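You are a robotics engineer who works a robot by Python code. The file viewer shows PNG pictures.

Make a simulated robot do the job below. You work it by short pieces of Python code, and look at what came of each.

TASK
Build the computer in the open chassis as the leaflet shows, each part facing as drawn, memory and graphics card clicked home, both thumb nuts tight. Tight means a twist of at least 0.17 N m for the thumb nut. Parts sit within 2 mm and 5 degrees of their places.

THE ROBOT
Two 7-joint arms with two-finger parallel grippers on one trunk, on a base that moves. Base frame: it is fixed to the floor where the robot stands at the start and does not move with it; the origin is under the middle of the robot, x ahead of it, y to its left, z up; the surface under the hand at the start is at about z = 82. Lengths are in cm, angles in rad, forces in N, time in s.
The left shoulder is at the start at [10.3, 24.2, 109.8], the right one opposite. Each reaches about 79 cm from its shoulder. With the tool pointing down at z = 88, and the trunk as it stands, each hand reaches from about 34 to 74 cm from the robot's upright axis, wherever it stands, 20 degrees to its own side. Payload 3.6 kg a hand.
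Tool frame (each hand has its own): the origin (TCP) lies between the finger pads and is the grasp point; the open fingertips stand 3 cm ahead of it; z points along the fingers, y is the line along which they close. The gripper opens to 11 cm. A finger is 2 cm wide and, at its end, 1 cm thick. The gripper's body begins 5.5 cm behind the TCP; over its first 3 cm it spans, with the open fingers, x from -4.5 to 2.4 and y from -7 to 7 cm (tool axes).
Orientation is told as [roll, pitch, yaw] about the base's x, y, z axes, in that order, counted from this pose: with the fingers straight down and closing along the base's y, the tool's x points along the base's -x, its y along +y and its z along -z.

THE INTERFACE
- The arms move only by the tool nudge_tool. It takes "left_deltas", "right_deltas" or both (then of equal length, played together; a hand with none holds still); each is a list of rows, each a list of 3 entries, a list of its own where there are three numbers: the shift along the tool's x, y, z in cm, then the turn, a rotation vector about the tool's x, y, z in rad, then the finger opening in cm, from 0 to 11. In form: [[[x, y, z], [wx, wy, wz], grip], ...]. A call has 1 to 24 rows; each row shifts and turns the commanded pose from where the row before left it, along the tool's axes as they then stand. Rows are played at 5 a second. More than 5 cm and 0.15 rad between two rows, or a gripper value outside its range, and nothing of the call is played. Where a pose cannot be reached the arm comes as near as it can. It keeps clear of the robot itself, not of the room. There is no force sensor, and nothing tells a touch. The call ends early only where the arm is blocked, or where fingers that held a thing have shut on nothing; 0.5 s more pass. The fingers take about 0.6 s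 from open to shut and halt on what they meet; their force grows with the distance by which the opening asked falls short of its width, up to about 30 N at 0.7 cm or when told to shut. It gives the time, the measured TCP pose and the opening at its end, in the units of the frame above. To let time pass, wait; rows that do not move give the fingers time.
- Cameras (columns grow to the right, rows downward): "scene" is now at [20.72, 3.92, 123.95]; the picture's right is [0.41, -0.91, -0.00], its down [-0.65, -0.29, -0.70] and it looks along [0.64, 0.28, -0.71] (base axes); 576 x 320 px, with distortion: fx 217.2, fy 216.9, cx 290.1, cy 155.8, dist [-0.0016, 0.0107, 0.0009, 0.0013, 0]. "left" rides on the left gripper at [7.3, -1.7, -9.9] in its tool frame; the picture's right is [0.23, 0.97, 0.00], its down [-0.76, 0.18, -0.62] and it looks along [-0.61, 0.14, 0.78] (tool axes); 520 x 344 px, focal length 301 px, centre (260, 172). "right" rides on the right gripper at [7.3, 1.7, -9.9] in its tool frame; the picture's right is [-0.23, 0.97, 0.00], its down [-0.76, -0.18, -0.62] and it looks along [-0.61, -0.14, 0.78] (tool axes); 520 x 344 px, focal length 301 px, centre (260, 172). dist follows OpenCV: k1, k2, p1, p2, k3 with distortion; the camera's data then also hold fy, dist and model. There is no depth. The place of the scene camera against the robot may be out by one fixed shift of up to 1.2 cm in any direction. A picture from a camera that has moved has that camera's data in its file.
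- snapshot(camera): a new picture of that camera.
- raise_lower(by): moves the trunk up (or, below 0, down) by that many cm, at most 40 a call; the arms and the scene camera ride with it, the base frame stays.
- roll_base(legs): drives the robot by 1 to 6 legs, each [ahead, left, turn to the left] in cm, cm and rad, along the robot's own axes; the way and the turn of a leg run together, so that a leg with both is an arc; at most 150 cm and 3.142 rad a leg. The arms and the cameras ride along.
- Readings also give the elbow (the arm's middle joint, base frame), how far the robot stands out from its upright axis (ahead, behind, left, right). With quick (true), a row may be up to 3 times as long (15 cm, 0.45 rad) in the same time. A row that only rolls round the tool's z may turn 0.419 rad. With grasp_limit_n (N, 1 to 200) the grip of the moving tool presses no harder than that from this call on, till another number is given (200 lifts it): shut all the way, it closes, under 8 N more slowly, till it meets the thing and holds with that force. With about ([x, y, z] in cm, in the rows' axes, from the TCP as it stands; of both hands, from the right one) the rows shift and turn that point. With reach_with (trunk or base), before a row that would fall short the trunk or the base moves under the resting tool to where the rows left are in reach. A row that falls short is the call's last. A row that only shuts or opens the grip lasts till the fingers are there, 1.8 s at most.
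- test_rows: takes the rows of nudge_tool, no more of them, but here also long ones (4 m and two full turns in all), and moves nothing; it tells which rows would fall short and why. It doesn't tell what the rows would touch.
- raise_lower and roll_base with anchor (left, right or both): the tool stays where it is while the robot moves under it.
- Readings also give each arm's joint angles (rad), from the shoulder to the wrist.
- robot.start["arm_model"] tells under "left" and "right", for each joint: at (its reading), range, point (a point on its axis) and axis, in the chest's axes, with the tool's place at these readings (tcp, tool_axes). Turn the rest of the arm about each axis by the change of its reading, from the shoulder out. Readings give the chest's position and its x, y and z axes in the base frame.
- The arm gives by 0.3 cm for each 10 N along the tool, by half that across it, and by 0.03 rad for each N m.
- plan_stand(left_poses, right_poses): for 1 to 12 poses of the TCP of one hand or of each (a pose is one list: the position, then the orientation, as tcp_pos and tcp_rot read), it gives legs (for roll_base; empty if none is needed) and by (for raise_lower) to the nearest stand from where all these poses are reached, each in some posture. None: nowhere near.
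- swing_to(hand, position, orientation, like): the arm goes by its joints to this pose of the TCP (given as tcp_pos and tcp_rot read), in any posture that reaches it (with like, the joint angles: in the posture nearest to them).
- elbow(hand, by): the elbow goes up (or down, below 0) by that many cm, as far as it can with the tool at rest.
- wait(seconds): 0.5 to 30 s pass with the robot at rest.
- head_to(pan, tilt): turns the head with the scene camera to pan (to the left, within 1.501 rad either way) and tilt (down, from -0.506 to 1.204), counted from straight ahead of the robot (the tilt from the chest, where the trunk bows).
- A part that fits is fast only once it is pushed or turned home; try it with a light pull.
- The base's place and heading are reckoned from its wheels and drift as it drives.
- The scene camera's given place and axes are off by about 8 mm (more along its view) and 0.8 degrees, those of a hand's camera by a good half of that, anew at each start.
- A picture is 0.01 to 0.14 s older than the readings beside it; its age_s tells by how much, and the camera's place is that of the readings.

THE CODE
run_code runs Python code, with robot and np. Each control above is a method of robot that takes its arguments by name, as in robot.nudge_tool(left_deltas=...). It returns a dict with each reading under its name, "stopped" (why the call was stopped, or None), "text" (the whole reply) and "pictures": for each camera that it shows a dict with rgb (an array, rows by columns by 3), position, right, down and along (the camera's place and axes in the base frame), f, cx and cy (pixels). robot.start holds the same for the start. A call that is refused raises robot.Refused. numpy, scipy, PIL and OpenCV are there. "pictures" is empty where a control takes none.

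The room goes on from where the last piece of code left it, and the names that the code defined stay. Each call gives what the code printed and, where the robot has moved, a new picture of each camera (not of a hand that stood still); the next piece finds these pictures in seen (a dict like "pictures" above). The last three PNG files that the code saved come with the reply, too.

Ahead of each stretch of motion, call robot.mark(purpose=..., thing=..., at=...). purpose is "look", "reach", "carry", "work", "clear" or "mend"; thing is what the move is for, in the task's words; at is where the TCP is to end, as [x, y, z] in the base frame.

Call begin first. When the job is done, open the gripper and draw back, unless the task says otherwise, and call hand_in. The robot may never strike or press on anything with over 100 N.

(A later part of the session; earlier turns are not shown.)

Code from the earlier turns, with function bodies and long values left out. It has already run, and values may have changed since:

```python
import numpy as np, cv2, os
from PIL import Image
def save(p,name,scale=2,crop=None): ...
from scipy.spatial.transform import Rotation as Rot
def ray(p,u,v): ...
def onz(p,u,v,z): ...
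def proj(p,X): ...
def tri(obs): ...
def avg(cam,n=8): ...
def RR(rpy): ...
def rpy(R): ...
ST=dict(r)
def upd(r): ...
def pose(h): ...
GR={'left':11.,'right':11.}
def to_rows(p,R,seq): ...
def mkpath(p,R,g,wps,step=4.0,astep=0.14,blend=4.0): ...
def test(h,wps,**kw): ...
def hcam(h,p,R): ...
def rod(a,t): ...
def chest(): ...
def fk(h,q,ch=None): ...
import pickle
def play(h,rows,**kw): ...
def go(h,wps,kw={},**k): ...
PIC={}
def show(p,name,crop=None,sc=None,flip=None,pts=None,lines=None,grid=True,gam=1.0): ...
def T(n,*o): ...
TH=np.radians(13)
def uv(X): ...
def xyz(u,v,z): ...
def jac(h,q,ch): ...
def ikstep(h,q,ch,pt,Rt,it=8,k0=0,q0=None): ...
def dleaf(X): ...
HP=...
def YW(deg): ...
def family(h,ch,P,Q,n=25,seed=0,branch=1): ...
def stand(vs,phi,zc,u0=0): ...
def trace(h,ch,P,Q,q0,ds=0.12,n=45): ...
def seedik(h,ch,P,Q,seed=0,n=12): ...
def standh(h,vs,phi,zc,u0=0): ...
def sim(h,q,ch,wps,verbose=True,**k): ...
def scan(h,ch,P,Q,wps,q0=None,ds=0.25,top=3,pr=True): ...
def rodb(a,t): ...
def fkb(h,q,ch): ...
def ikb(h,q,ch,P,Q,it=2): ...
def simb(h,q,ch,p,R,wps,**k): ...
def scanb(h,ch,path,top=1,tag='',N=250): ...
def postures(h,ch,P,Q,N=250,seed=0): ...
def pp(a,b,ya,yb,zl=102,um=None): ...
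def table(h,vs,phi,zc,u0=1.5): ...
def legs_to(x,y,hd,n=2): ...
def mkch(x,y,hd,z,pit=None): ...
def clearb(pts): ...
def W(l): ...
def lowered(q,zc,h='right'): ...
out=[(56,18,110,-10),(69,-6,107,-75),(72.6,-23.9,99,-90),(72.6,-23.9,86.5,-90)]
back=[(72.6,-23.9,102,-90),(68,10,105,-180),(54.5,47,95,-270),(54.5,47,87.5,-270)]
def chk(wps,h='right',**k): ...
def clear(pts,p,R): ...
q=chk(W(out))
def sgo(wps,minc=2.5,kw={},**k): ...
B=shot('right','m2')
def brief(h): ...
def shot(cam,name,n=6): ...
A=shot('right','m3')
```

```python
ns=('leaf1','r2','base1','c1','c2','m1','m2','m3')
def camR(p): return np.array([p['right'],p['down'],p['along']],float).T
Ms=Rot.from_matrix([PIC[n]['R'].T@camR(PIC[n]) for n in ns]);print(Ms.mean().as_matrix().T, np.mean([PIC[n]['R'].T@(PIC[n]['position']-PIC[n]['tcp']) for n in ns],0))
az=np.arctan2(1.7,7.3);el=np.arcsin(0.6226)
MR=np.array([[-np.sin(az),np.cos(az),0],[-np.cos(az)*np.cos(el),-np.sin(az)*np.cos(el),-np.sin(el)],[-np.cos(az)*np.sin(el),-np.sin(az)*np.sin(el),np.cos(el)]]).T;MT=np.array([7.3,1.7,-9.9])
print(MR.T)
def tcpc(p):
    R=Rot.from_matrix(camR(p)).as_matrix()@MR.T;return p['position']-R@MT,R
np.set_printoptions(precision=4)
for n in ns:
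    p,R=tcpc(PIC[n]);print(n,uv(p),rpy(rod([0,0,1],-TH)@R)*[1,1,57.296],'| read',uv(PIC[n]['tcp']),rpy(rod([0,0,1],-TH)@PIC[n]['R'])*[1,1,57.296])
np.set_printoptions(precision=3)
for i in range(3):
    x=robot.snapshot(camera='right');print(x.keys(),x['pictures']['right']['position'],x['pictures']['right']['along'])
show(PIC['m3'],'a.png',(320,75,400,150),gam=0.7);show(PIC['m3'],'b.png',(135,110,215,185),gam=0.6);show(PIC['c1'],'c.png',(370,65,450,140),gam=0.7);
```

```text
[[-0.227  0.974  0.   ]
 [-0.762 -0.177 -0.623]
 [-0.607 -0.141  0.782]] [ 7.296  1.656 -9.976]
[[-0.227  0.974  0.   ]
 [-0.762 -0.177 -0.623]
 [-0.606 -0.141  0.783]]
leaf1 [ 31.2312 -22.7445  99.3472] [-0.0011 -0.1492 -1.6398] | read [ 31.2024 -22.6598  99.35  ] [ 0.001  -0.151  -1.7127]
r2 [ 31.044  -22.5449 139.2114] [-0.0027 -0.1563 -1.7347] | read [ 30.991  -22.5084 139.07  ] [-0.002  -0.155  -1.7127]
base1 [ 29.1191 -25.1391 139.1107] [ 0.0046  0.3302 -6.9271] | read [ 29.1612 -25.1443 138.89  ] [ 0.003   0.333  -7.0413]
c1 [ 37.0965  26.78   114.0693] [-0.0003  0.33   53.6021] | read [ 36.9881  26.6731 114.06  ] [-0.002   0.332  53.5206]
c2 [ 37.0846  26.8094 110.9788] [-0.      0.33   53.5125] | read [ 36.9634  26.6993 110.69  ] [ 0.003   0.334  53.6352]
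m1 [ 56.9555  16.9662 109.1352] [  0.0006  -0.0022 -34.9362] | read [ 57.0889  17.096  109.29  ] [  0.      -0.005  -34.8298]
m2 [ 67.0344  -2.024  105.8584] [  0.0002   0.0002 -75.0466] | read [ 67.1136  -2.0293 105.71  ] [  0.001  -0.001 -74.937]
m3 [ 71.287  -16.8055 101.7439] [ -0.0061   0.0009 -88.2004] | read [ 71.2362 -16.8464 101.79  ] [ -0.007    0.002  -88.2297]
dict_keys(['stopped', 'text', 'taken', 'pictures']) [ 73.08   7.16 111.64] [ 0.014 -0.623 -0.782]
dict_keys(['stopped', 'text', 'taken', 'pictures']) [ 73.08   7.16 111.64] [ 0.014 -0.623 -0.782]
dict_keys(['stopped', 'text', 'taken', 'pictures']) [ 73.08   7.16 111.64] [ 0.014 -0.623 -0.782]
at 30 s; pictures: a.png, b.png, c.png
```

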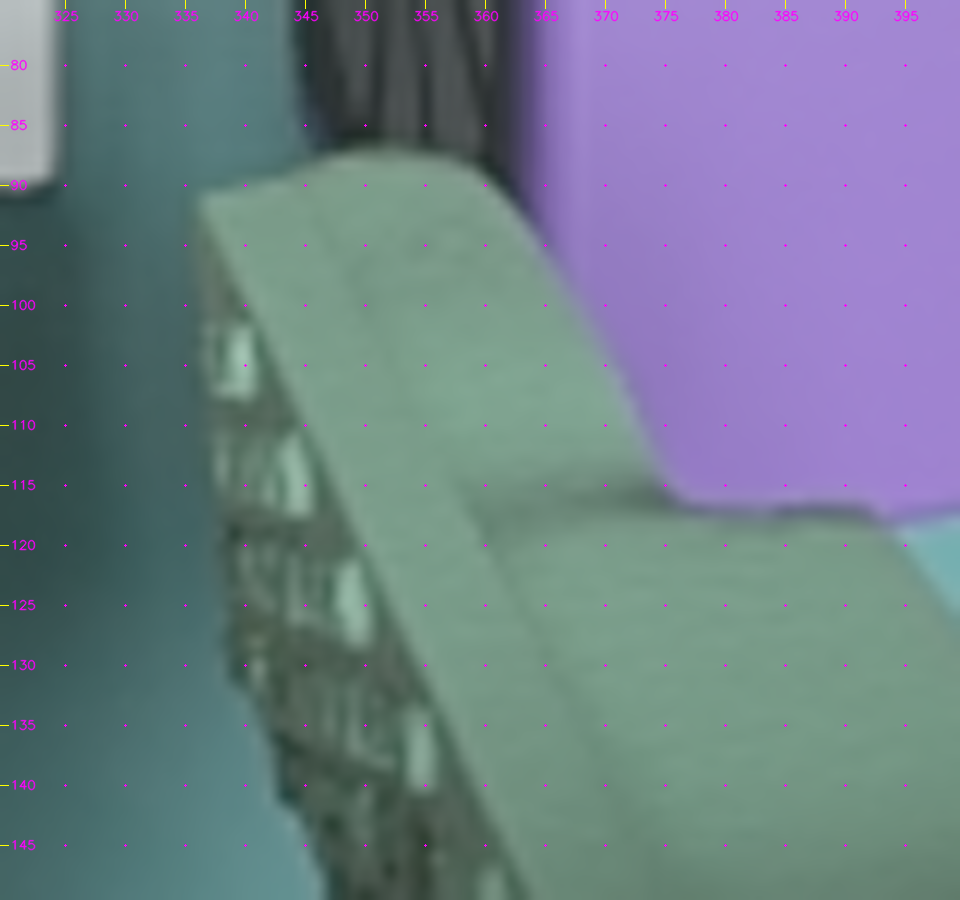

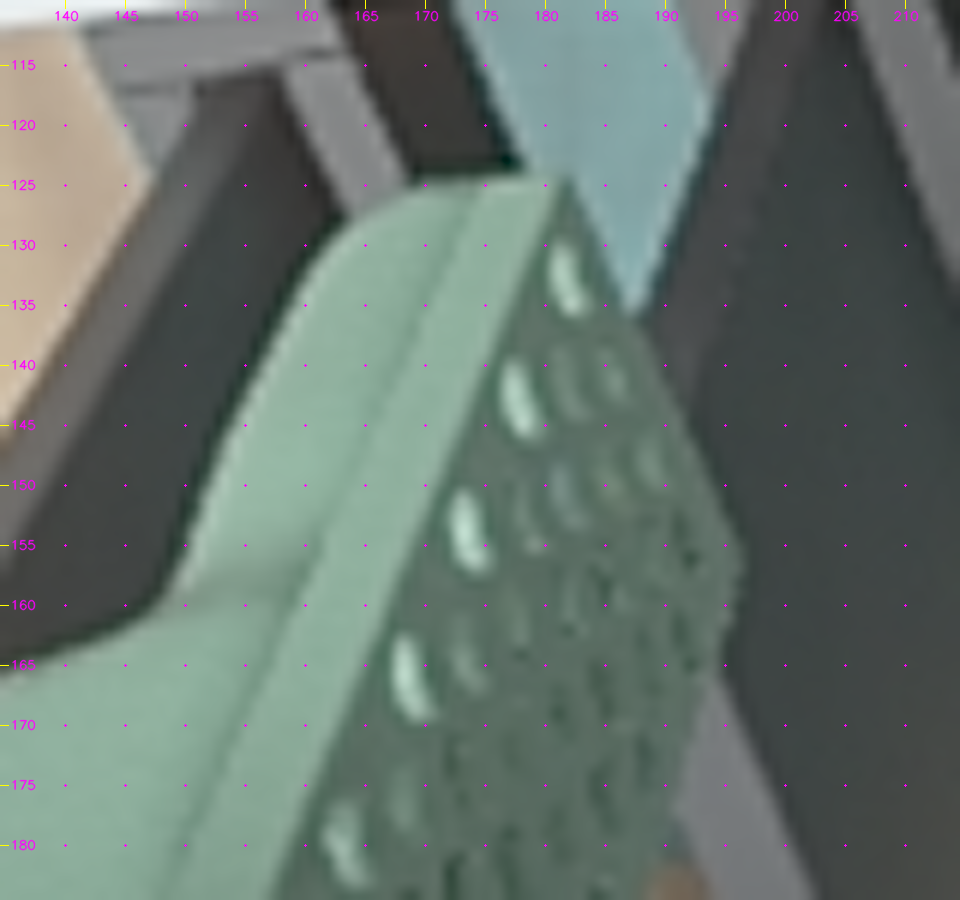

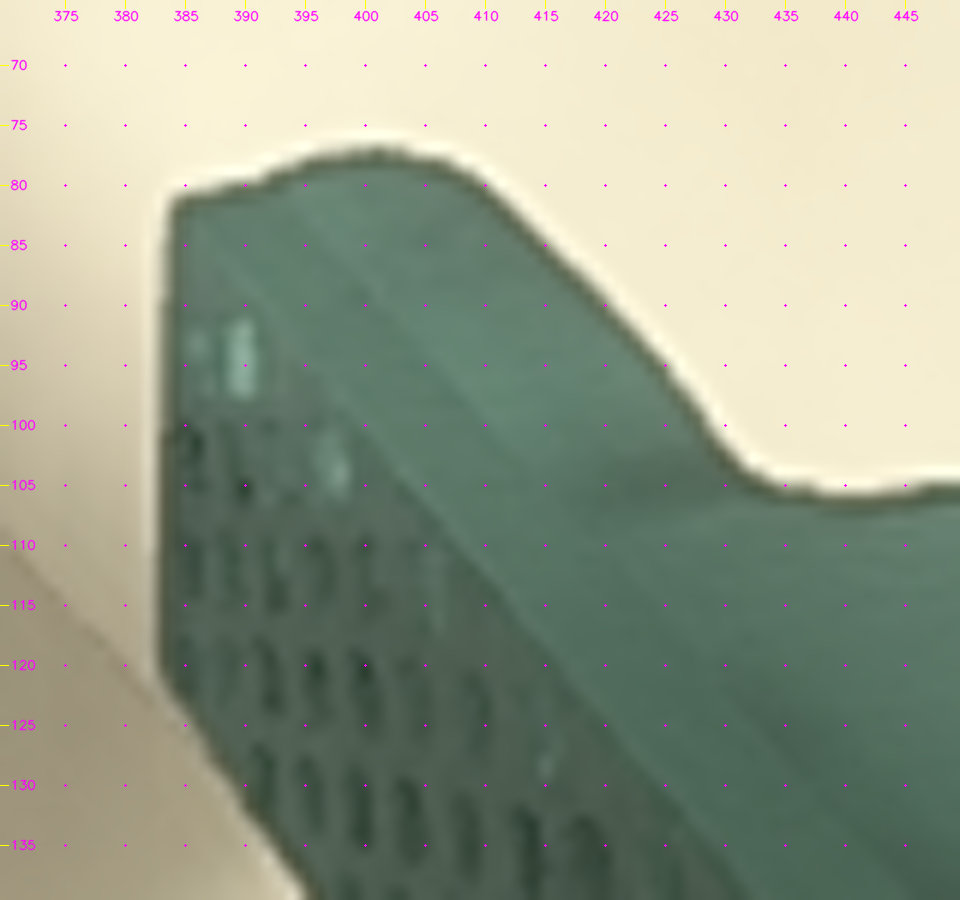

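```python
from scipy.ndimage import map_coordinates, gaussian_filter
from scipy.optimize import least_squares
def img(p): return p['rgbf'] if 'rgbf' in p else p['rgb'].astype(float)
def edgepts(p,a,b,w=2.5,t0=.1,t1=.9,pol=0,col=None,n=None):
    a=np.array(a,float);b=np.array(b,float);Ln=np.linalg.norm(b-a);d=(b-a)/Ln;nn=np.array([-d[1],d[0]])
    n=n or int(np.clip(Ln*(t1-t0),4,80));ts=np.linspace(t0,t1,n);s=np.arange(-w-1,w+1.01,0.25)
    P=a+ts[:,None,None]*(b-a)+s[None,:,None]*nn;im=img(p)
    V=sum(np.stack([map_coordinates(im[...,c],[P[...,1]+k*d[1],P[...,0]+k*d[0]],order=1,mode='nearest') for c in range(3)],-1) for k in(-.7,0,.7))/3
    G=V[:,6:]-V[:,:-6];ss=s[3:-3]
    g=G@np.array(col,float) if col is not None else (G.sum(-1)*pol/1.7 if pol else np.linalg.norm(G,axis=-1))
    out=[];st=[]
    for i in range(n):
        k=np.argmax(g[i])
        if k==0 or k==len(ss)-1 or g[i,k]<4: continue
        lo=max(0,k-4);hi=min(len(ss),k+5);ww=np.maximum(g[i,lo:hi]-0.6*g[i,k],0)
        q=a+ts[i]*(b-a)+nn*(ww@ss[lo:hi]/ww.sum())
        if 1<q[0]<im.shape[1]-2 and 1<q[1]<im.shape[0]-2: out.append(q);st.append(g[i,k])
    return np.array(out).reshape(-1,2)
def fitline(Q):
    w=np.ones(len(Q))
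    for i in range(8):
        c=w@Q/w.sum();n=np.linalg.svd((Q-c)*np.sqrt(w)[:,None])[2][1];r=(Q-c)@n;w=1/(1+(r/0.35)**2)
    return np.r_[n,-n@c]
def line(p,a,b,**k): return fitline(edgepts(p,a,b,**k))
def isect(l1,l2): x=np.cross(l1,l2);return x[:2]/x[2]
def corner(p,a,c,b,**k): return isect(line(p,a,c,**k),line(p,c,b,**k))
def quad(p,C,**k):
    ls=[line(p,C[i],C[(i+1)%4],**k) for i in range(4)];return np.array([isect(ls[i-1],ls[i]) for i in range(4)])
def blob(p,u,v,r=4,sg=-1):
    im=img(p).mean(-1)*sg
    for _ in range(3):
        Y,X=np.mgrid[int(v-r-1):int(v+r+2),int(u-r-1):int(u+r+2)];I=im[Y,X];m=np.hypot(X-u,Y-v)<r
        w=np.maximum(I-(0.6*np.median(I[~m])+0.4*I[m].max()),0)*m;u,v=(w*X).sum()/w.sum(),(w*Y).sum()/w.sum()
    return np.array([u,v])
OBS={}
def ob(n,pic,q): OBS.setdefault(n,{})[pic]=np.array(q,float)
m1,m2,m3,c1,c2=[PIC[n] for n in('m1','m2','m3','c1','c2')]
for pic,C in(('m2',[(195.5,170),(338,180.5),(329,207),(197,197.5)]),('m3',[(100,59.5),(324,29.5),(324,89.5),(123,112.5)])):
    for i,q in enumerate(quad(PIC[pic],C,w=2)): ob(f'psu{i}',pic,q)
for pic,C in(('m2',[(202.5,173.5),(250,177),(248,199.5),(203.5,196)]),('m3',[(111,64),(183,54.5),(195.5,100),(129.5,108)])):
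    for i,q in enumerate(quad(PIC[pic],C,w=1.5,col=(.5,.5,-1))): ob(f'lab{i}',pic,q)
ob('mat','m1',corner(m1,(180,115),(232,50.5),(300,110),col=(-1,.5,.5)));ob('mat','c1',corner(c1,(50,77),(113,126.5),(92,158),col=(-1,.5,.5)))
ob('foot','m1',corner(m1,(150,11),(188,45),(160,75)));ob('foot','c1',corner(c1,(150,37),(111,92),(70,53)))
ob('nutA','m1',blob(m1,245.7,128));ob('nutA','c1',blob(c1,46.7,140.3));ob('nutB','m1',blob(m1,266.3,155.3));ob('nutB','c1',blob(c1,24.3,157.8))
ob('holeL','m1',blob(m1,332.5,166.5));ob('holeL','c1',(29.8,212.3))
FING=[(6.98,1,1,(336.0,90.8)),(6.98,-1,1,(338.7,131)),(6.98,1,-1,(181.7,124.1)),(6.98,-1,-1,(196.8,156.3)),(10.97,1,1,(383.7,80.7)),(10.97,-1,1,(382.5,121)),
 (10.97,-1,-1,corner(m2,(143,134),(159.3,163.5),(140,208))),(10.97,1,-1,corner(m2,(135,133.5),(142.5,132.7),(159.3,163.5),w=1.5))]
print(FING[-2:]);print(OBS)
CAL=np.zeros(6)
def mount(cal=None):
    cal=CAL if cal is None else cal;return MT+cal[:3],Rot.from_rotvec(cal[3:6]).as_matrix()@MR
def camat(P,R,cal=None):
    t,M=mount(cal);C=R@M;return dict(position=P+R@t,right=C[:,0],down=C[:,1],along=C[:,2],f=301.4,cx=259.5,cy=171.5)
def cc(p,cal=None):
    if isinstance(p,str):p=PIC[p]
    if 'P' not in p: p['P'],p['Q']=tcpc(p)
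    q=dict(p);q.update(camat(p['P'],p['Q'],cal));return q
def calib(pr=True):
    global CAL,PTS,HW
    names=[n for n in OBS if len(OBS[n])>1];X0=[tri([(cc(k),*v) for k,v in OBS[n].items()])[0] for n in names]
    def res(x):
        cams={k:cc(k,x[:6]) for k in {k for n in names for k in OBS[n]}};r=[];c0=camat(np.zeros(3),np.eye(3),x[:6])
        for w,sx,sy,q in FING: r+=list(proj(c0,[sx*x[6],sy*(w/2+x[7]),3])[0]-q)
        for i,n in enumerate(names):
            for k,q in OBS[n].items(): r+=list(proj(cams[k],x[8+3*i:11+3*i])[0]-q)
        return np.r_[r,x[:3]/0.4*.3,x[3:6]/0.008*.3,x[7]/0.03*.3]
    s=least_squares(res,np.r_[CAL,1,0,np.ravel(X0)],loss='soft_l1',f_scale=0.4);CAL=s.x[:6];HW=s.x[6:8]
    PTS={n:s.x[8+3*i:11+3*i] for i,n in enumerate(names)}
    sd=np.sqrt(np.diag(np.linalg.inv(s.jac.T@s.jac)))*0.3
    print('cal',CAL[:3],np.degrees(CAL[3:]),HW,'sd',sd[:3],np.degrees(sd[3:6]),'rms',np.sqrt(np.mean(s.fun**2)))
    if pr:
        print(np.round(s.fun,1))
        for n in PTS: print(n,uv(PTS[n]))
calib()
```

```text
[(10.97, -1, -1, array([159.795, 163.22 ])), (10.97, 1, -1, array([142.719, 132.076]))]
{'psu0': {'m2': array([194.972, 169.176]), 'm3': array([98.543, 59.326])}, 'psu1': {'m2': array([338.188, 180.632]), 'm3': array([324.181,  29.328])}, 'psu2': {'m2': array([328.567, 207.534]), 'm3': array([323.881,  89.345])}, 'psu3': {'m2': array([196.467, 197.651]), 'm3': array([123.017, 113.294])}, 'lab0': {'m2': array([202.193, 172.536]), 'm3': array([110.53 ,  64.358])}, 'lab1': {'m2': array([250.204, 177.401]), 'm3': array([182.384,  54.792])}, 'lab2': {'m2': array([247.765, 198.999]), 'm3': array([195.114, 100.116])}, 'lab3': {'m2': array([202.824, 196.797]), 'm3': array([129.449, 108.24 ])}, 'mat': {'m1': array([231.67 ,  50.264]), 'c1': array([113.1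  , 127.053])}, 'foot': {'m1': array([188.393,  44.62 ]), 'c1': array([111.133,  92.393])}, 'nutA': {'m1': array([245.788, 128.154]), 'c1': array([ 46.625, 140.364])}, 'nutB': {'m1': array([266.324, 155.316]), 'c1': array([ 24.142, 157.863])}, 'holeL': {'m1': array([332.501, 166.517]), 'c1': array([ 29.8, 212.3])}}
cal [-0.346 -0.069  0.603] [ 0.317 -0.074  0.049] [0.971 0.042] sd [0.045 0.031 0.06 ] [0.134 0.06  0.054] rms 0.29725902419929884
[-0.3  0.3  0.1 -1.7  0.2 -0.5 -0.1  0.4 -0.   0.2  0.2 -0.2  0.2  0.5
 -0.2 -0.2  0.2 -0.2 -0.1  0.1 -1.   0.1  0.2 -0.1 -0.3  0.1  0.2 -0.1
  0.1 -0.1 -0.1  0.1 -0.2  0.2  0.1 -0.1  0.1 -0.  -0.   0.  -0.1  0.1
  0.1 -0.1  0.2 -0.2 -0.1  0.2  0.2 -0.2 -0.2 -0.2  0.  -0.  -0.  -0.
 -0.1  0.1  0.1  0.1 -0.1  0.2  0.2  0.1 -0.   0.1  0.1  0.  -0.3 -0.1
  0.5  0.2 -0.   0.   0.4]
psu0 [ 60.684 -14.244  90.813]
psu1 [ 75.54  -15.268  90.854]
psu2 [ 75.237 -19.126  91.03 ]
psu3 [ 60.447 -18.216  90.895]
lab0 [ 61.347 -14.685  90.847]
lab1 [ 66.363 -14.987  91.027]
lab2 [ 66.11  -18.216  90.928]
lab3 [ 61.226 -17.845  91.103]
mat [56.82  12.235 83.406]
foot [52.855  9.367 83.152]
nutA [63.59   6.823 86.061]
nutB [68.166  5.591 86.282]
holeL [76.247 10.122 86.003]
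at 30 s; pictures: none, as the robot has not moved
```

```python
def Z(pic,u,v,z): return uv(onz(cc(pic),u,v,z))
def T(n,*o):
    X,e=tri([(cc(a),b,c) for a,b,c in o]);print(n,uv(X),[x.tolist() for x in e]);return uv(X)
print('cpu',Z('m3',278,124.3,83.9),Z('m3',310,118,83.9),Z('m3',272,96.5,83.9))
T('gpu near right',('m3',374,117),('r2',301.5,151.5))
T('gpu far right',('m3',408,120.5),('r2',302,160.5))
T('dr2 top right',('m3',215,215),('r2',267.3,120.5))
T('dr1 top left',('m3',124.5,165),('m2',189.3,229.5))
T('dr2 holder corner',('m3',231,167),('m2',243.5,225))
print('dr2 top left',Z('m2',233,231,93.5),'right',Z('m3',212,216,93.5))
print('gpu',Z('m3',364,50,91),Z('m3',408,120.5,91),Z('m2',381,121,91),Z('m2',347,223,91),Z('m2',403,155,91))
print('gpu',Z('m3',364,50,90),Z('m3',408,120.5,90),Z('m2',381,121,90),Z('m2',347,223,90),Z('m2',403,155,90))
```

```text
cpu [ 71.258 -25.337  83.9  ] [ 74.536 -25.237  83.9  ] [ 71.176 -22.222  83.9  ]
gpu near right [ 78.917 -22.443  90.239] [[-0.4, -0.4], [-0.1, 0.1]]
gpu far right [ 81.175 -22.735  91.199] [[0.7, 0.6], [0.1, -0.2]]
dr2 top right [ 64.763 -28.345  92.566] [[-0.2, -0.3], [-0.1, 0.1]]
dr1 top left [ 59.572 -21.571  92.667] [[0.2, -0.3], [-0.2, 0.2]]
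dr2 holder corner [ 65.441 -28.796  85.356] [[-0.5, 0.6], [0.5, -0.4]]
dr2 top left [ 64.616 -20.619  93.5  ] right [ 64.891 -27.516  93.5  ]
gpu [ 77.925 -16.967  91.   ] [ 81.207 -22.802  91.   ] [78.081 -7.971 91.   ] [ 77.916 -21.642  91.   ] [ 81.295 -11.627  91.   ]
gpu [ 78.183 -17.324  90.   ] [ 81.628 -23.451  90.   ] [78.548 -8.513 90.   ] [ 78.376 -22.75   90.   ] [ 81.894 -12.32   90.   ]
at 30 s; pictures: none, as the robot has not moved
```

```python
CMD={};TRK=[]
def pose(h='right'):
    if h=='right': return tcpc(robot.snapshot(camera='right')['pictures']['right'])
    return np.array(ST[h+'_tcp_pos'],float),RR(ST[h+'_tcp_rot'])
def ang(R): return np.degrees(rpy(rod([0,0,1],-TH)@R))
def brief(h='right'):
    p,R=pose(h);s=''
    if h in CMD: s=f"off {np.round(uv(p-CMD[h][0]),3)} {np.round(np.degrees(uv(Rot.from_matrix(R@CMD[h][1].T).as_rotvec())),2)}"
    print('uv',uv(p),'rpy',np.round(ang(R),2),'w',ST[h+'_gripper_width'],s,'q',np.round(ST[h+'_joint angles'],2),'t',ST['time'],ST['stopped'] or '')
def go(h,wps,kw={},**k):
    p,R=CMD[h] if h in CMD else pose(h)
    seq=mkpath(p,R,GR[h],wps,**k);CMD[h]=seq[-1][:2]
    return play(h,to_rows(p,R,seq),**kw)
sgo(W([(72.9,-23.6,96.5,-88.3,5.0)]));A=shot('right','m4')
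sgo(W([(72.9,-23.6,91,-88.3)]),step=3);B=shot('right','m5')
show(A,'a.png',(0,0,520,260),3,gam=.7);show(B,'b.png',(180,0,360,160),gam=.7);
```

```text
rows 3 clear 7.8 lim 0.77 err 0.00 dq 0.14 q [ 1.415  1.72  -1.666  0.904 -1.767  1.563 -2.082] elb [ 44.933 -20.194 122.141]
uv [ 73.    -23.881  96.773] rpy [  0.24  -0.16 -88.17] w 5.01 off [ 0.1   -0.281  0.273] [-0.15 -0.24  0.13] q [ 1.38  1.72 -1.64  0.89 -1.76  1.56 -2.09] t 31.4 
rows 2 clear 6.4 lim 0.70 err 0.00 dq 0.16 q [ 1.346  1.631 -1.865  0.814 -1.465  1.344 -2.075] elb [ 46.55  -18.464 120.824]
uv [ 72.75  -23.604  91.35 ] rpy [  0.29  -0.14 -88.28] w 5.01 off [-0.15  -0.004  0.35 ] [-0.13 -0.29  0.02] q [ 1.34  1.65 -1.83  0.84 -1.49  1.34 -2.06] t 32.4
at 32 s; pictures: scene, right, a.png, b.png
```

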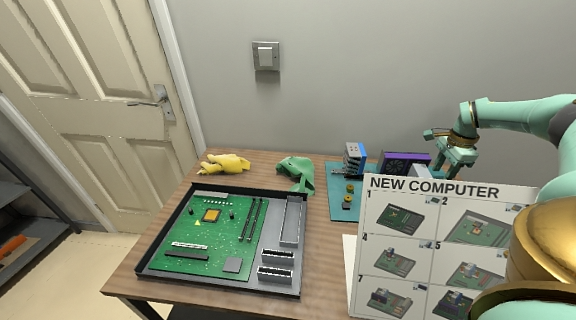

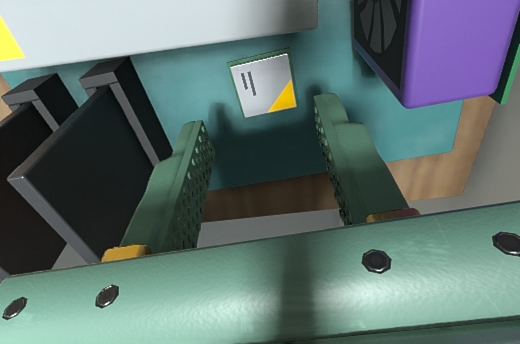

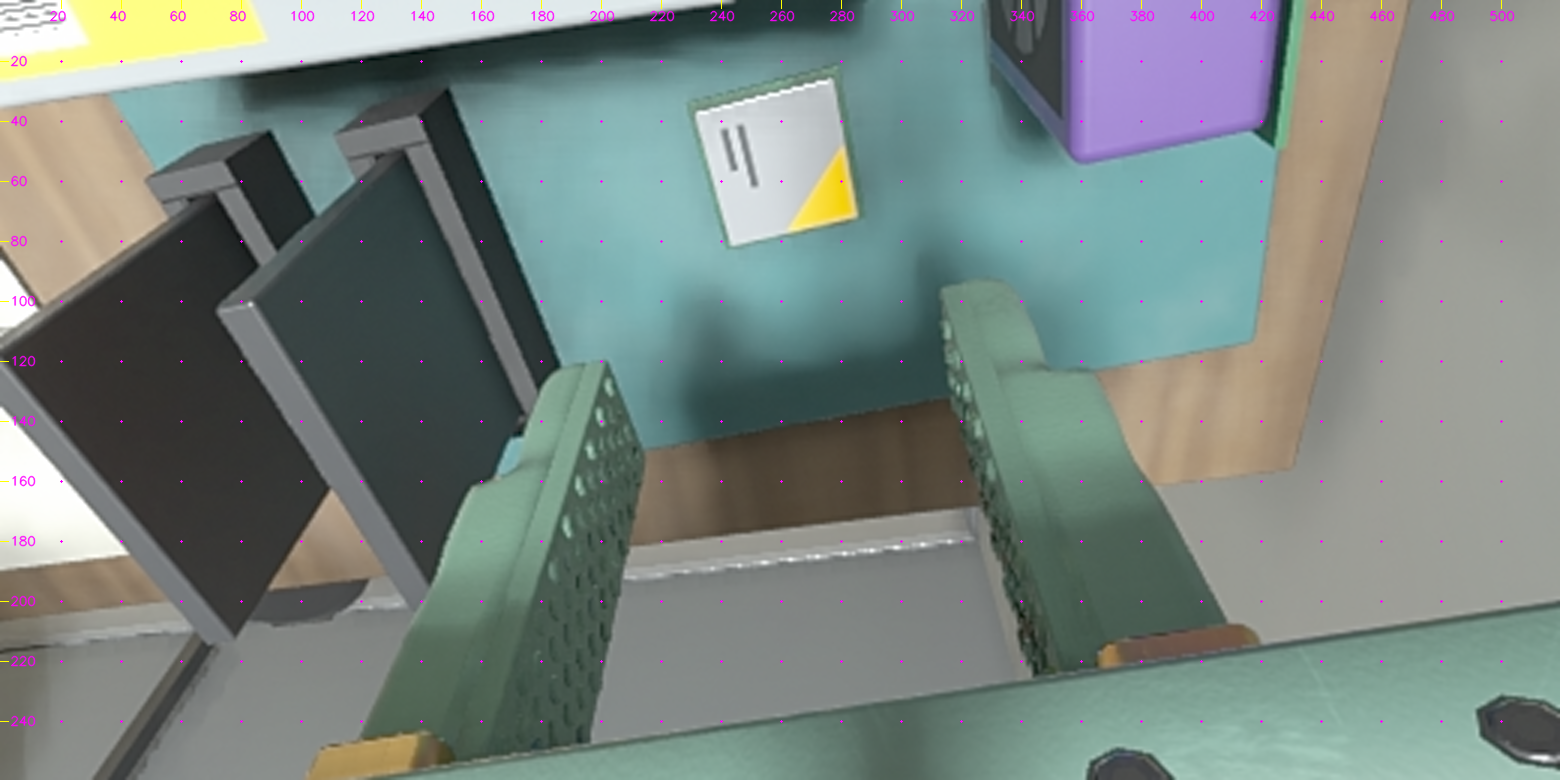

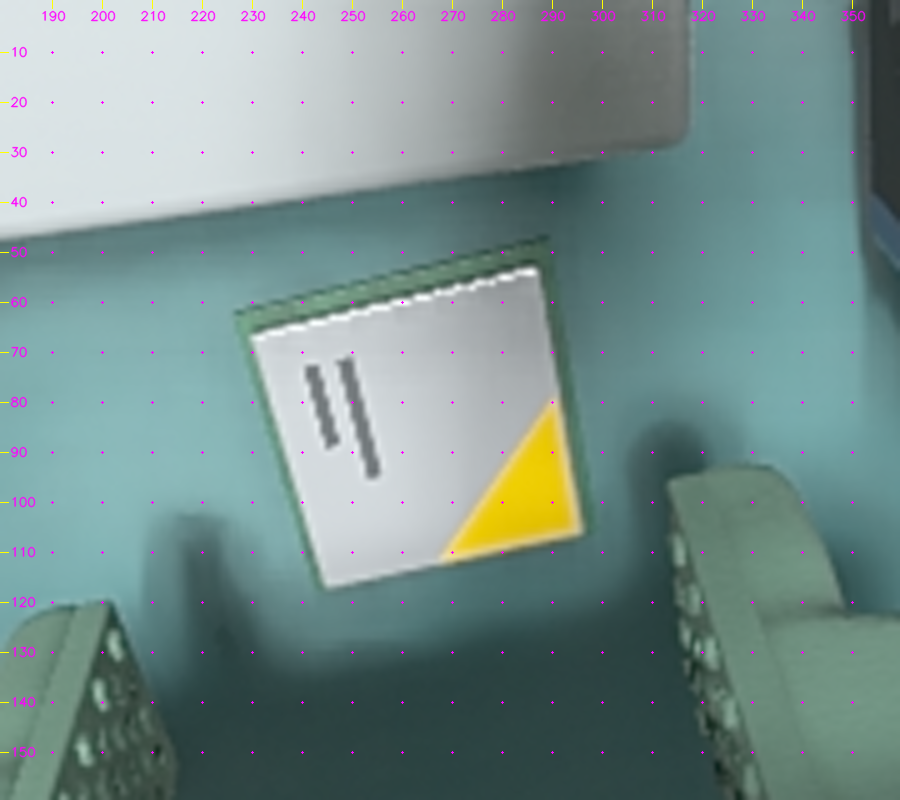

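```python
m4,m5=PIC['m4'],PIC['m5']
for pic,C in(('m4',[(231.5,37),(277.5,25.5),(285.5,72),(243,82)]),('m5',[(229.8,66.7),(287.3,52.8),(296,106),(244.5,117.3)])):
    for i,q in enumerate(quad(PIC[pic],C,w=1.5,col=(1,0,0))): ob(f'cpu{i}',pic,q)
ob('cpu3','m3',corner(m3,(272.3,97.5),(278,124.3),(292,121.5),col=(1,0,0),w=1.5));ob('cpu2','m3',corner(m3,(280,124),(310,118),(306.5,94),col=(1,0,0),w=1.5))
ob('matFR','m4',corner(m4,(424.5,55),(417.5,113.3),(370,121.7),col=(-1,.5,.5)));ob('matFR','m5',corner(m5,(462,105),(453,151),(385,162),col=(-1,.5,.5),w=3))
ob('tabFR','m4',corner(m4,(462,30),(430.7,155.7),(392,160.5)));ob('tabFR','m5',corner(m5,(492,112),(463,195),(420,201),w=3))
ob('lab2','m4',corner(m4,(82.5,2),(88.3,13.3),(20,24),col=(.5,.5,-1)))
ob('psu2','m5',corner(m5,(317.7,2),(317.3,29),(150,51)))
FING+=[(5.01,1,1,(313.0,95.6)),(5.01,1,-1,(201.7,119.5)),(5.01,-1,-1,corner(m4,(202,120),(215,152),(208.5,184)))]
calib()
show(m5,'a.png',(220,40,305,125));show(m4,'b.png',(220,15,295,90));
```

```text
code31:23: RuntimeWarning: invalid value encountered in divide
  c=w@Q/w.sum();n=np.linalg.svd((Q-c)*np.sqrt(w)[:,None])[2][1];r=(Q-c)@n;w=1/(1+(r/0.35)**2)
Traceback (most recent call last):
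  File "code34", line 11, in <module>
    calib()
    ~~~~~^^
  File "code31", line 68, in calib
    s=least_squares(res,np.r_[CAL,1,0,np.ravel(X0)],loss='soft_l1',f_scale=0.4);CAL=s.x[:6];HW=s.x[6:8]
ValueError: Initial guess is outside of provided bounds
at 32 s; pictures: none, as the robot has not moved
```

```python
for n in OBS:
    for k in list(OBS[n]):
        if not np.isfinite(OBS[n][k]).all(): print(n,k);del OBS[n][k]
FING=[f for f in FING if np.isfinite(f[3]).all()]
calib()
show(m5,'a.png',(220,40,305,125));show(m4,'b.png',(220,15,295,90));
```

```text
cpu2 m3
cpu3 m3
cal [-0.317 -0.131  0.534] [ 0.054 -0.072 -0.007] [0.97  0.063] sd [0.033 0.018 0.042] [0.081 0.05  0.045] rms 0.3067213025002192
[-0.1  0.1  0.1 -2.1  0.2 -0.4 -0.2  0.3 -0.2  0.1 -0.  -0.6  0.2  0.5
 -0.2 -0.   0.1  0.2  0.2 -0.1  0.1  0.4  0.1 -0.1 -0.1  0.1 -1.3  0.1
  0.2 -0.1 -0.2  0.   1.  -0.  -0.1 -0.   0.  -0.  -0.   0.  -0.3  0.3
  0.2 -0.2 -0.1  0.1  0.1 -0.1 -0.2 -0.   0.5 -0.2 -0.1  0.1  0.1 -0.1
 -0.1  0.1  0.1 -0.1 -0.2 -0.1 -0.   0.   0.   0.  -0.   0.1  0.1  0.
 -0.1  0.1  0.1  0.  -0.   0.   0.   0.  -0.  -0.   0.   0.   0.2 -0.1
 -0.1  0.  -0.   0.   0.  -0.  -0.   0.   0.  -0.   0.  -0.  -0.   0.
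  0.2 -0.2 -0.2  0.1 -0.2 -0.1  0.4  0.  -0.  -0.   0.6]
psu0 [ 60.73  -14.219  90.834]
psu1 [ 75.581 -15.241  90.909]
psu2 [ 75.346 -19.148  91.022]
psu3 [ 60.5   -18.187  90.916]
lab0 [ 61.392 -14.66   90.87 ]
lab1 [ 66.407 -14.956  91.072]
lab2 [ 66.166 -18.215  90.907]
lab3 [ 61.277 -17.816  91.129]
mat [56.931 12.184 82.937]
foot [52.91   9.296 82.719]
nutA [63.846  6.643 85.49 ]
nutB [68.569  5.336 85.592]
holeL [77.125  9.819 84.959]
cpu0 [ 71.158 -22.41   82.828]
cpu1 [ 74.615 -22.257  82.943]
cpu2 [ 74.695 -25.684  82.973]
cpu3 [ 71.286 -25.804  82.968]
matFR [ 85.388 -31.67   82.685]
tabFR [ 87.485 -37.198  82.04 ]
at 32 s; pictures: a.png, b.png
```

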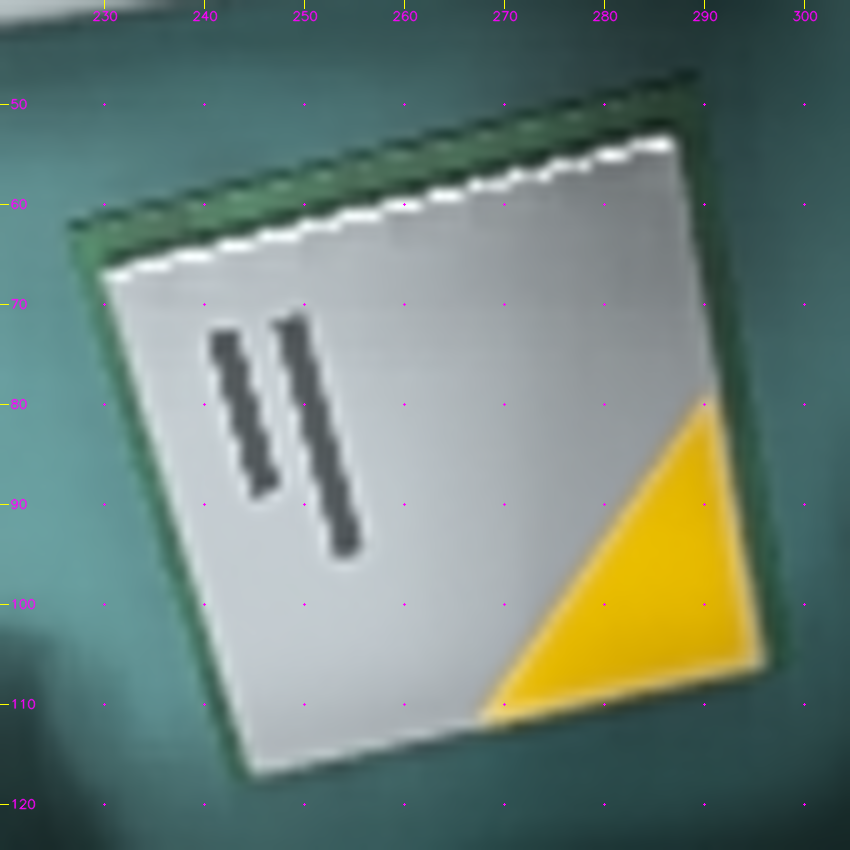

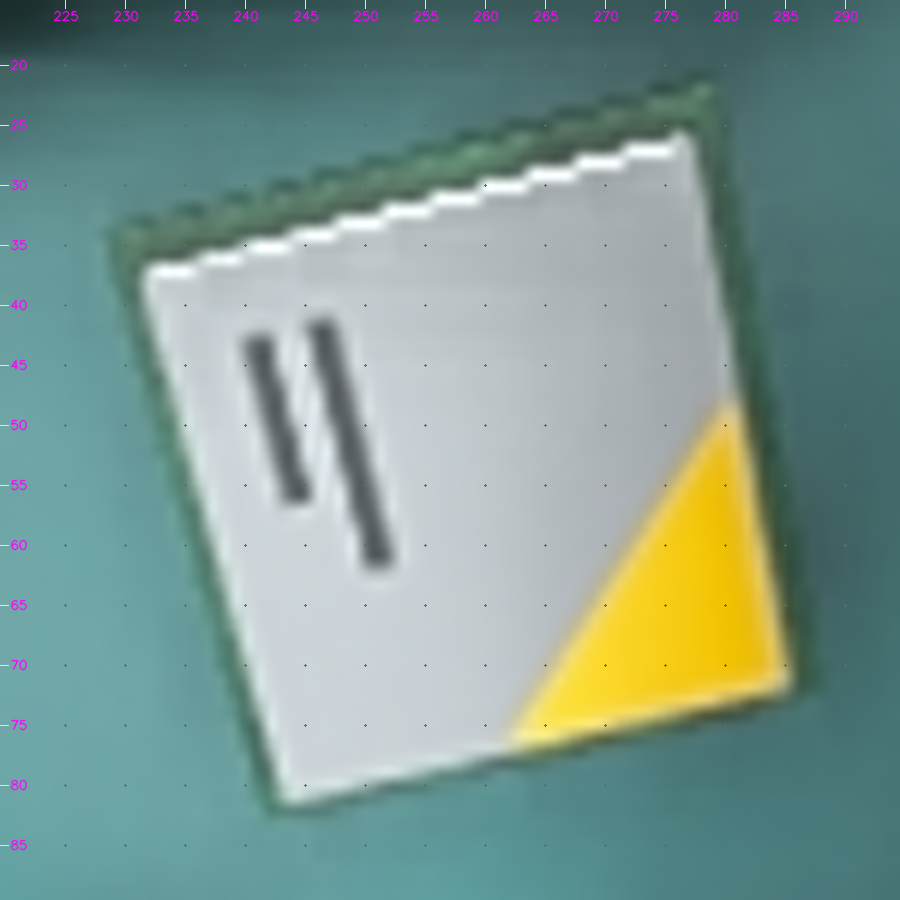

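```python
def comp(P,Q):
    """commanded pose that should give the true pose P,Q, given the present tracking offset"""
    p,R=pose('right');c,C=CMD['right'];return P-(p-c),(C@R.T)@Q
def fine(u,v,z,yaw,g=None,step=1.5,Q=None,kw={}):
    P,Q=comp(xyz(u,v,z),YW(yaw) if Q is None else Q);return go('right',[(P,Q,g)],kw,step=step)
fine(72.94,-24.04,87.3,-88.0,4.8);m6=shot('right','m6')
show(cc(m6),'a.png',(0,0,520,260),3,gam=.7,pts=list(PTS.values()));
```

```text
uv [ 73.078 -23.956  87.261] rpy [  0.16   0.19 -88.24] w 4.69 off [-0.013  0.081  0.311] [ 0.06 -0.44 -0.22] q [ 1.21  1.52 -1.97  0.66 -1.16  1.24 -2.17] t 33.6
at 34 s; pictures: scene, right, a.png
```

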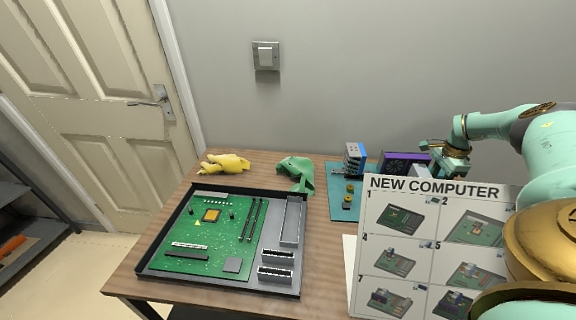

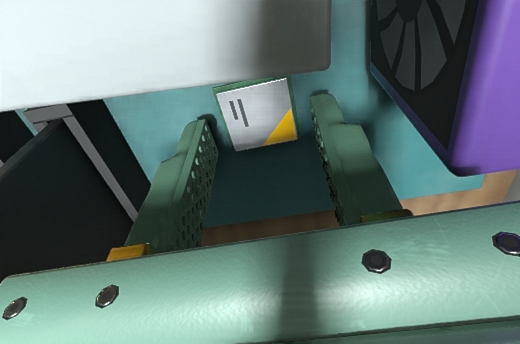

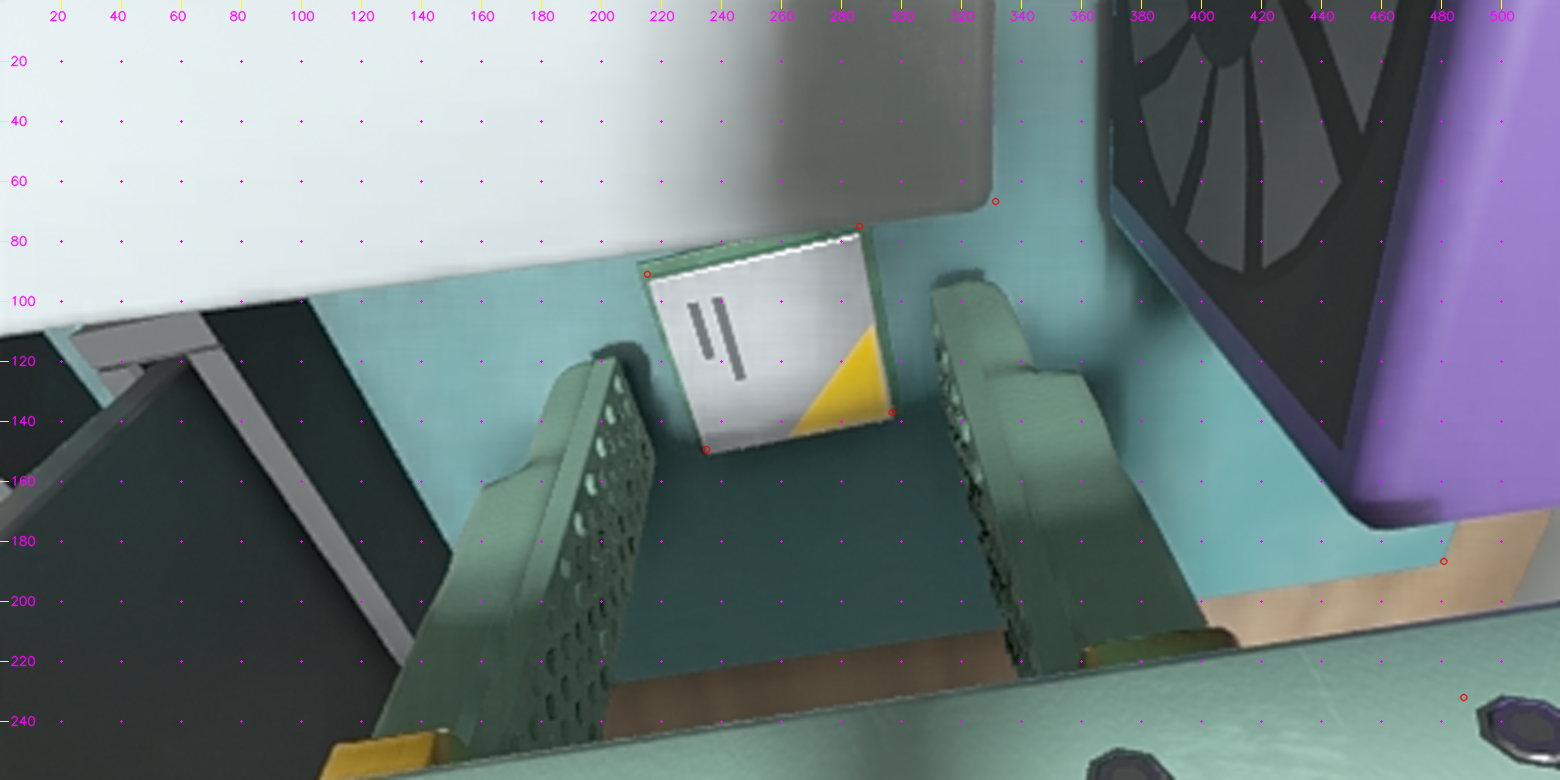

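```python
for i,q in enumerate(quad(m6,[(215.7,93.5),(286,77.5),(297,139),(235,151)],w=1.5,col=(1,0,0))): ob(f'cpu{i}','m6',q)
ob('psu2','m6',corner(m6,(331.5,2),(331,69),(10,110),t1=0.3))
ob('matFR','m6',corner(m6,(484.5,175),(480,187.3),(404,198.5),col=(-1,.5,.5)))
ob('cpu3','m3',corner(m3,(272.3,97.5),(278,124.3),(292,121.5),col=(-1,0,0),w=1.5));ob('cpu2','m3',corner(m3,(280,124),(310,118),(306.5,94),col=(-1,0,0),w=1.5))
ob('room','m4',corner(m4,(215,181.3),(324,168.3),(343,224)))
DEV={}
def cc(p,cal=None,dev=None):
    if isinstance(p,str):p=PIC[p]
    if 'P' not in p: p['P'],p['Q']=tcpc(p)
    d=DEV.get(p.get('name'),np.zeros(6)) if dev is None else dev
    q=dict(p);Q=Rot.from_rotvec(d[3:]).as_matrix()@p['Q'];P=p['P']+d[:3]+(Q-p['Q'])@[0,0,15.]
    q.update(camat(P,Q,cal));q['Pt'],q['Qt']=P,Q;return q
LEVEL=[['psu0','psu1','psu2','psu3'],['lab0','lab1','lab2','lab3'],['cpu0','cpu1','cpu2','cpu3'],['mat','matFR'],['nutA','nutB']]
def calib(pr=True,sp=0.06,sa=0.002):
    global CAL,PTS,HW
    for n in OBS:
        for k in list(OBS[n]):
            if not np.isfinite(OBS[n][k]).all(): print('drop',n,k);del OBS[n][k]
    names=[n for n in OBS if len(OBS[n])>1];X0=[tri([(cc(k),*v) for k,v in OBS[n].items()])[0] for n in names]
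    ks=sorted({k for n in names for k in OBS[n]});o=8+6*len(ks)
    def res(x):
        cams={k:cc(k,x[:6],x[8+6*i:14+6*i]) for i,k in enumerate(ks)};r=[];c0=camat(np.zeros(3),np.eye(3),x[:6]);X=dict(zip(names,x[o:].reshape(-1,3)))
        for w,sx,sy,q in FING: r+=list(proj(c0,[sx*x[6],sy*(w/2+x[7]),3])[0]-q)
        for n in names:
            for k,q in OBS[n].items(): r+=list(proj(cams[k],X[n])[0]-q)
        r=np.array(r);r=r/(1+(r/0.5)**2)**.25
        lv=[(X[n][2]-X[g[0]][2])/0.03*.3 for g in LEVEL for n in g[1:]]
        return np.r_[r,lv,x[:3]/0.4*.3,x[3:6]/0.008*.3,x[7]/0.02*.3,(x[8:o].reshape(-1,6)/np.r_[[sp]*3,[sa]*3]).ravel()*.3]
    s=least_squares(res,np.r_[CAL,1,0,np.zeros(6*len(ks)),np.ravel(X0)],x_scale='jac');CAL=s.x[:6];HW=s.x[6:8]
    PTS=dict(zip(names,s.x[o:].reshape(-1,3)))
    sd=np.sqrt(np.diag(np.linalg.inv(s.jac.T@s.jac)))*0.3
    print('cal',CAL[:3],np.degrees(CAL[3:]),HW,'sd',sd[:3],np.degrees(sd[3:6]),'rms',np.sqrt(np.mean(s.fun**2)))
    for i,k in enumerate(ks):
        DEV[k]=s.x[8+6*i:14+6*i]
        if pr:print(k,uv(DEV[k][:3]),np.degrees(uv(DEV[k][3:])))
    if pr:
        for i,n in enumerate(PTS): print(n,uv(PTS[n]),round(sd[o+3*i+2],2))
del FING[1]
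calib()
print(uv(cc(m6)['Pt']))
o1=show(m3,None,(110,90,250,225),5,gam=.6);o2=show(m4,None,(40,20,180,155),5,gam=.6)
Image.fromarray(np.hstack([o1,o2])).save('a.png');show(m5,'b.png',(0,45,180,200),gam=.6);
```

```text
cal [-0.387 -0.13   0.579] [0.085 0.058 0.009] [0.957 0.042] sd [0.039 0.034 0.041] [0.117 0.144 0.084] rms 0.14285249745996992
c1 [-0.011  0.001 -0.013] [ 0.023  0.054 -0.002]
m1 [ 0.011 -0.001  0.01 ] [-0.01  -0.036 -0.006]
m2 [-0.025 -0.002 -0.042] [ 0.04   0.058 -0.031]
m3 [ 0.033 -0.001  0.048] [ 0.026 -0.025 -0.004]
m4 [ 0.002 -0.015  0.003] [-0.031  0.     0.007]
m5 [-0.034 -0.037 -0.019] [-0.037 -0.052  0.034]
m6 [0.025 0.056 0.013] [ 0.029  0.051 -0.029]
psu0 [ 60.653 -14.267  90.654] 0.1
psu1 [ 75.643 -15.323  90.653] 0.1
psu2 [ 75.357 -19.322  90.658] 0.1
psu3 [ 60.384 -18.3    90.656] 0.1
lab0 [ 61.35  -14.697  90.759] 0.09
lab1 [ 66.339 -15.054  90.767] 0.09
lab2 [ 66.107 -18.283  90.749] 0.09
lab3 [ 61.125 -17.968  90.773] 0.09
mat [56.981 12.09  82.628] 0.17
foot [52.927  9.201 82.464] 0.24
nutA [63.924  6.532 85.228] 0.28
nutB [68.733  5.17  85.229] 0.29
holeL [77.397  9.667 84.528] 0.47
cpu0 [ 71.189 -22.382  83.076] 0.16
cpu1 [ 74.591 -22.267  83.077] 0.16
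cpu2 [ 74.682 -25.673  83.078] 0.16
cpu3 [ 71.294 -25.791  83.077] 0.16
matFR [ 85.353 -31.715  82.628] 0.17
tabFR [ 87.451 -37.236  81.973] 0.28
[ 73.089 -23.893  87.274]
at 34 s; pictures: a.png, b.png
```

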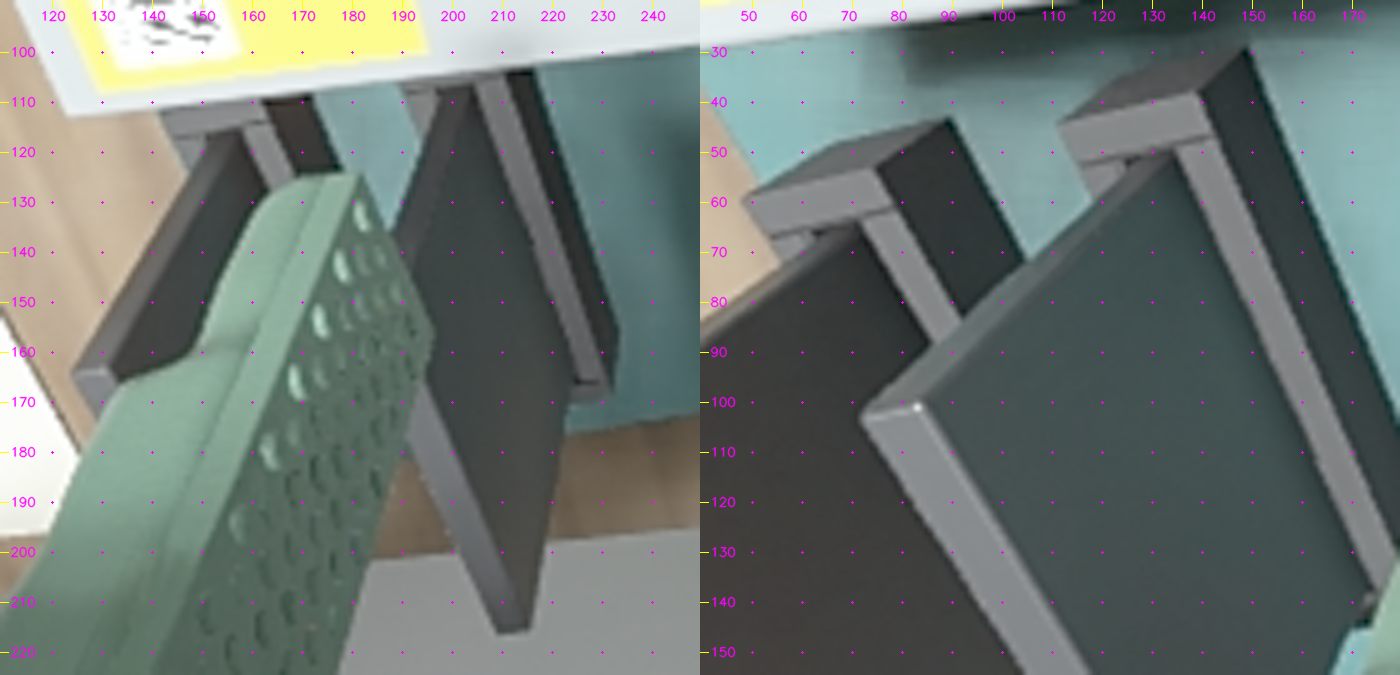

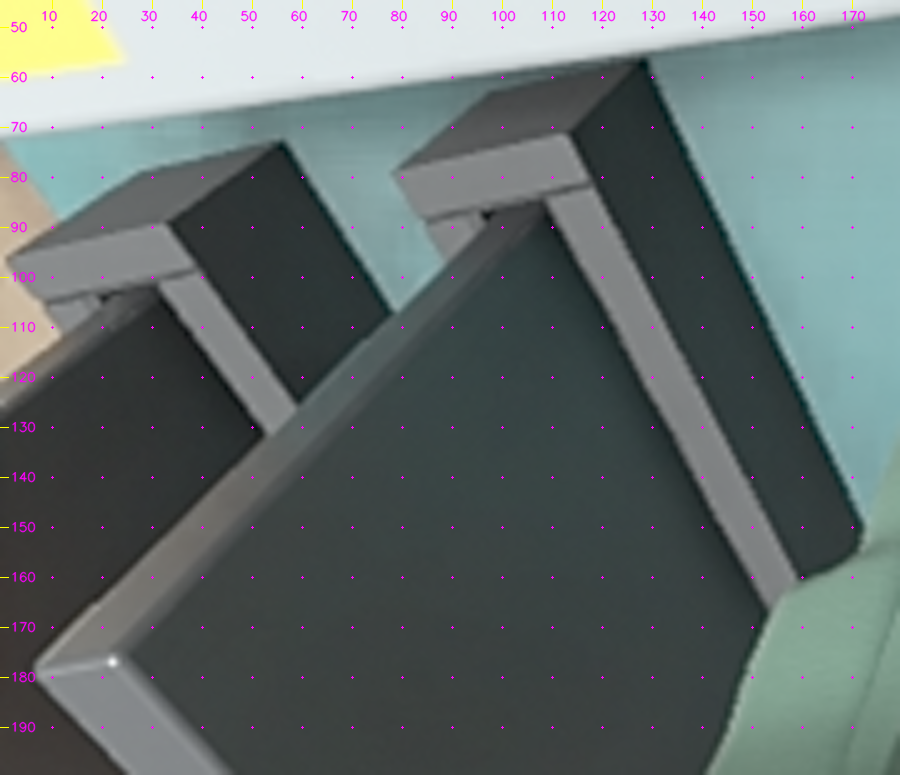

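```python
for a,b in(((213,90),(224,124)),((289.5,77),(299,134))):
    E=edgepts(m6,a,b,w=1.2,col=(0,0,1 if a[0]<250 else -1));print(np.array([Z('m6',*e,82.73) for e in E])[[0,len(E)//2,-1]])
fine(72.93,-24.09,85.77,-88.0,step=0.8);m7=shot('right','m7')
show(cc(m7),'a.png',(170,60,370,200),gam=.7,pts=list(PTS.values()));
```

```text
[[ 71.007 -22.519  82.73 ]
 [ 71.007 -23.286  82.73 ]
 [ 71.038 -24.04   82.73 ]]
[[ 74.802 -22.713  82.73 ]
 [ 74.847 -23.949  82.73 ]
 [ 74.874 -25.258  82.73 ]]
uv [ 72.96  -24.126  85.846] rpy [ -0.13   0.3  -87.65] w 4.69 off [0.017 0.044 0.386] [ 0.36 -0.3   0.13] q [ 1.12  1.46 -1.99  0.58 -1.02  1.23 -2.24] t 34.3
at 34 s; pictures: scene, right, a.png
```

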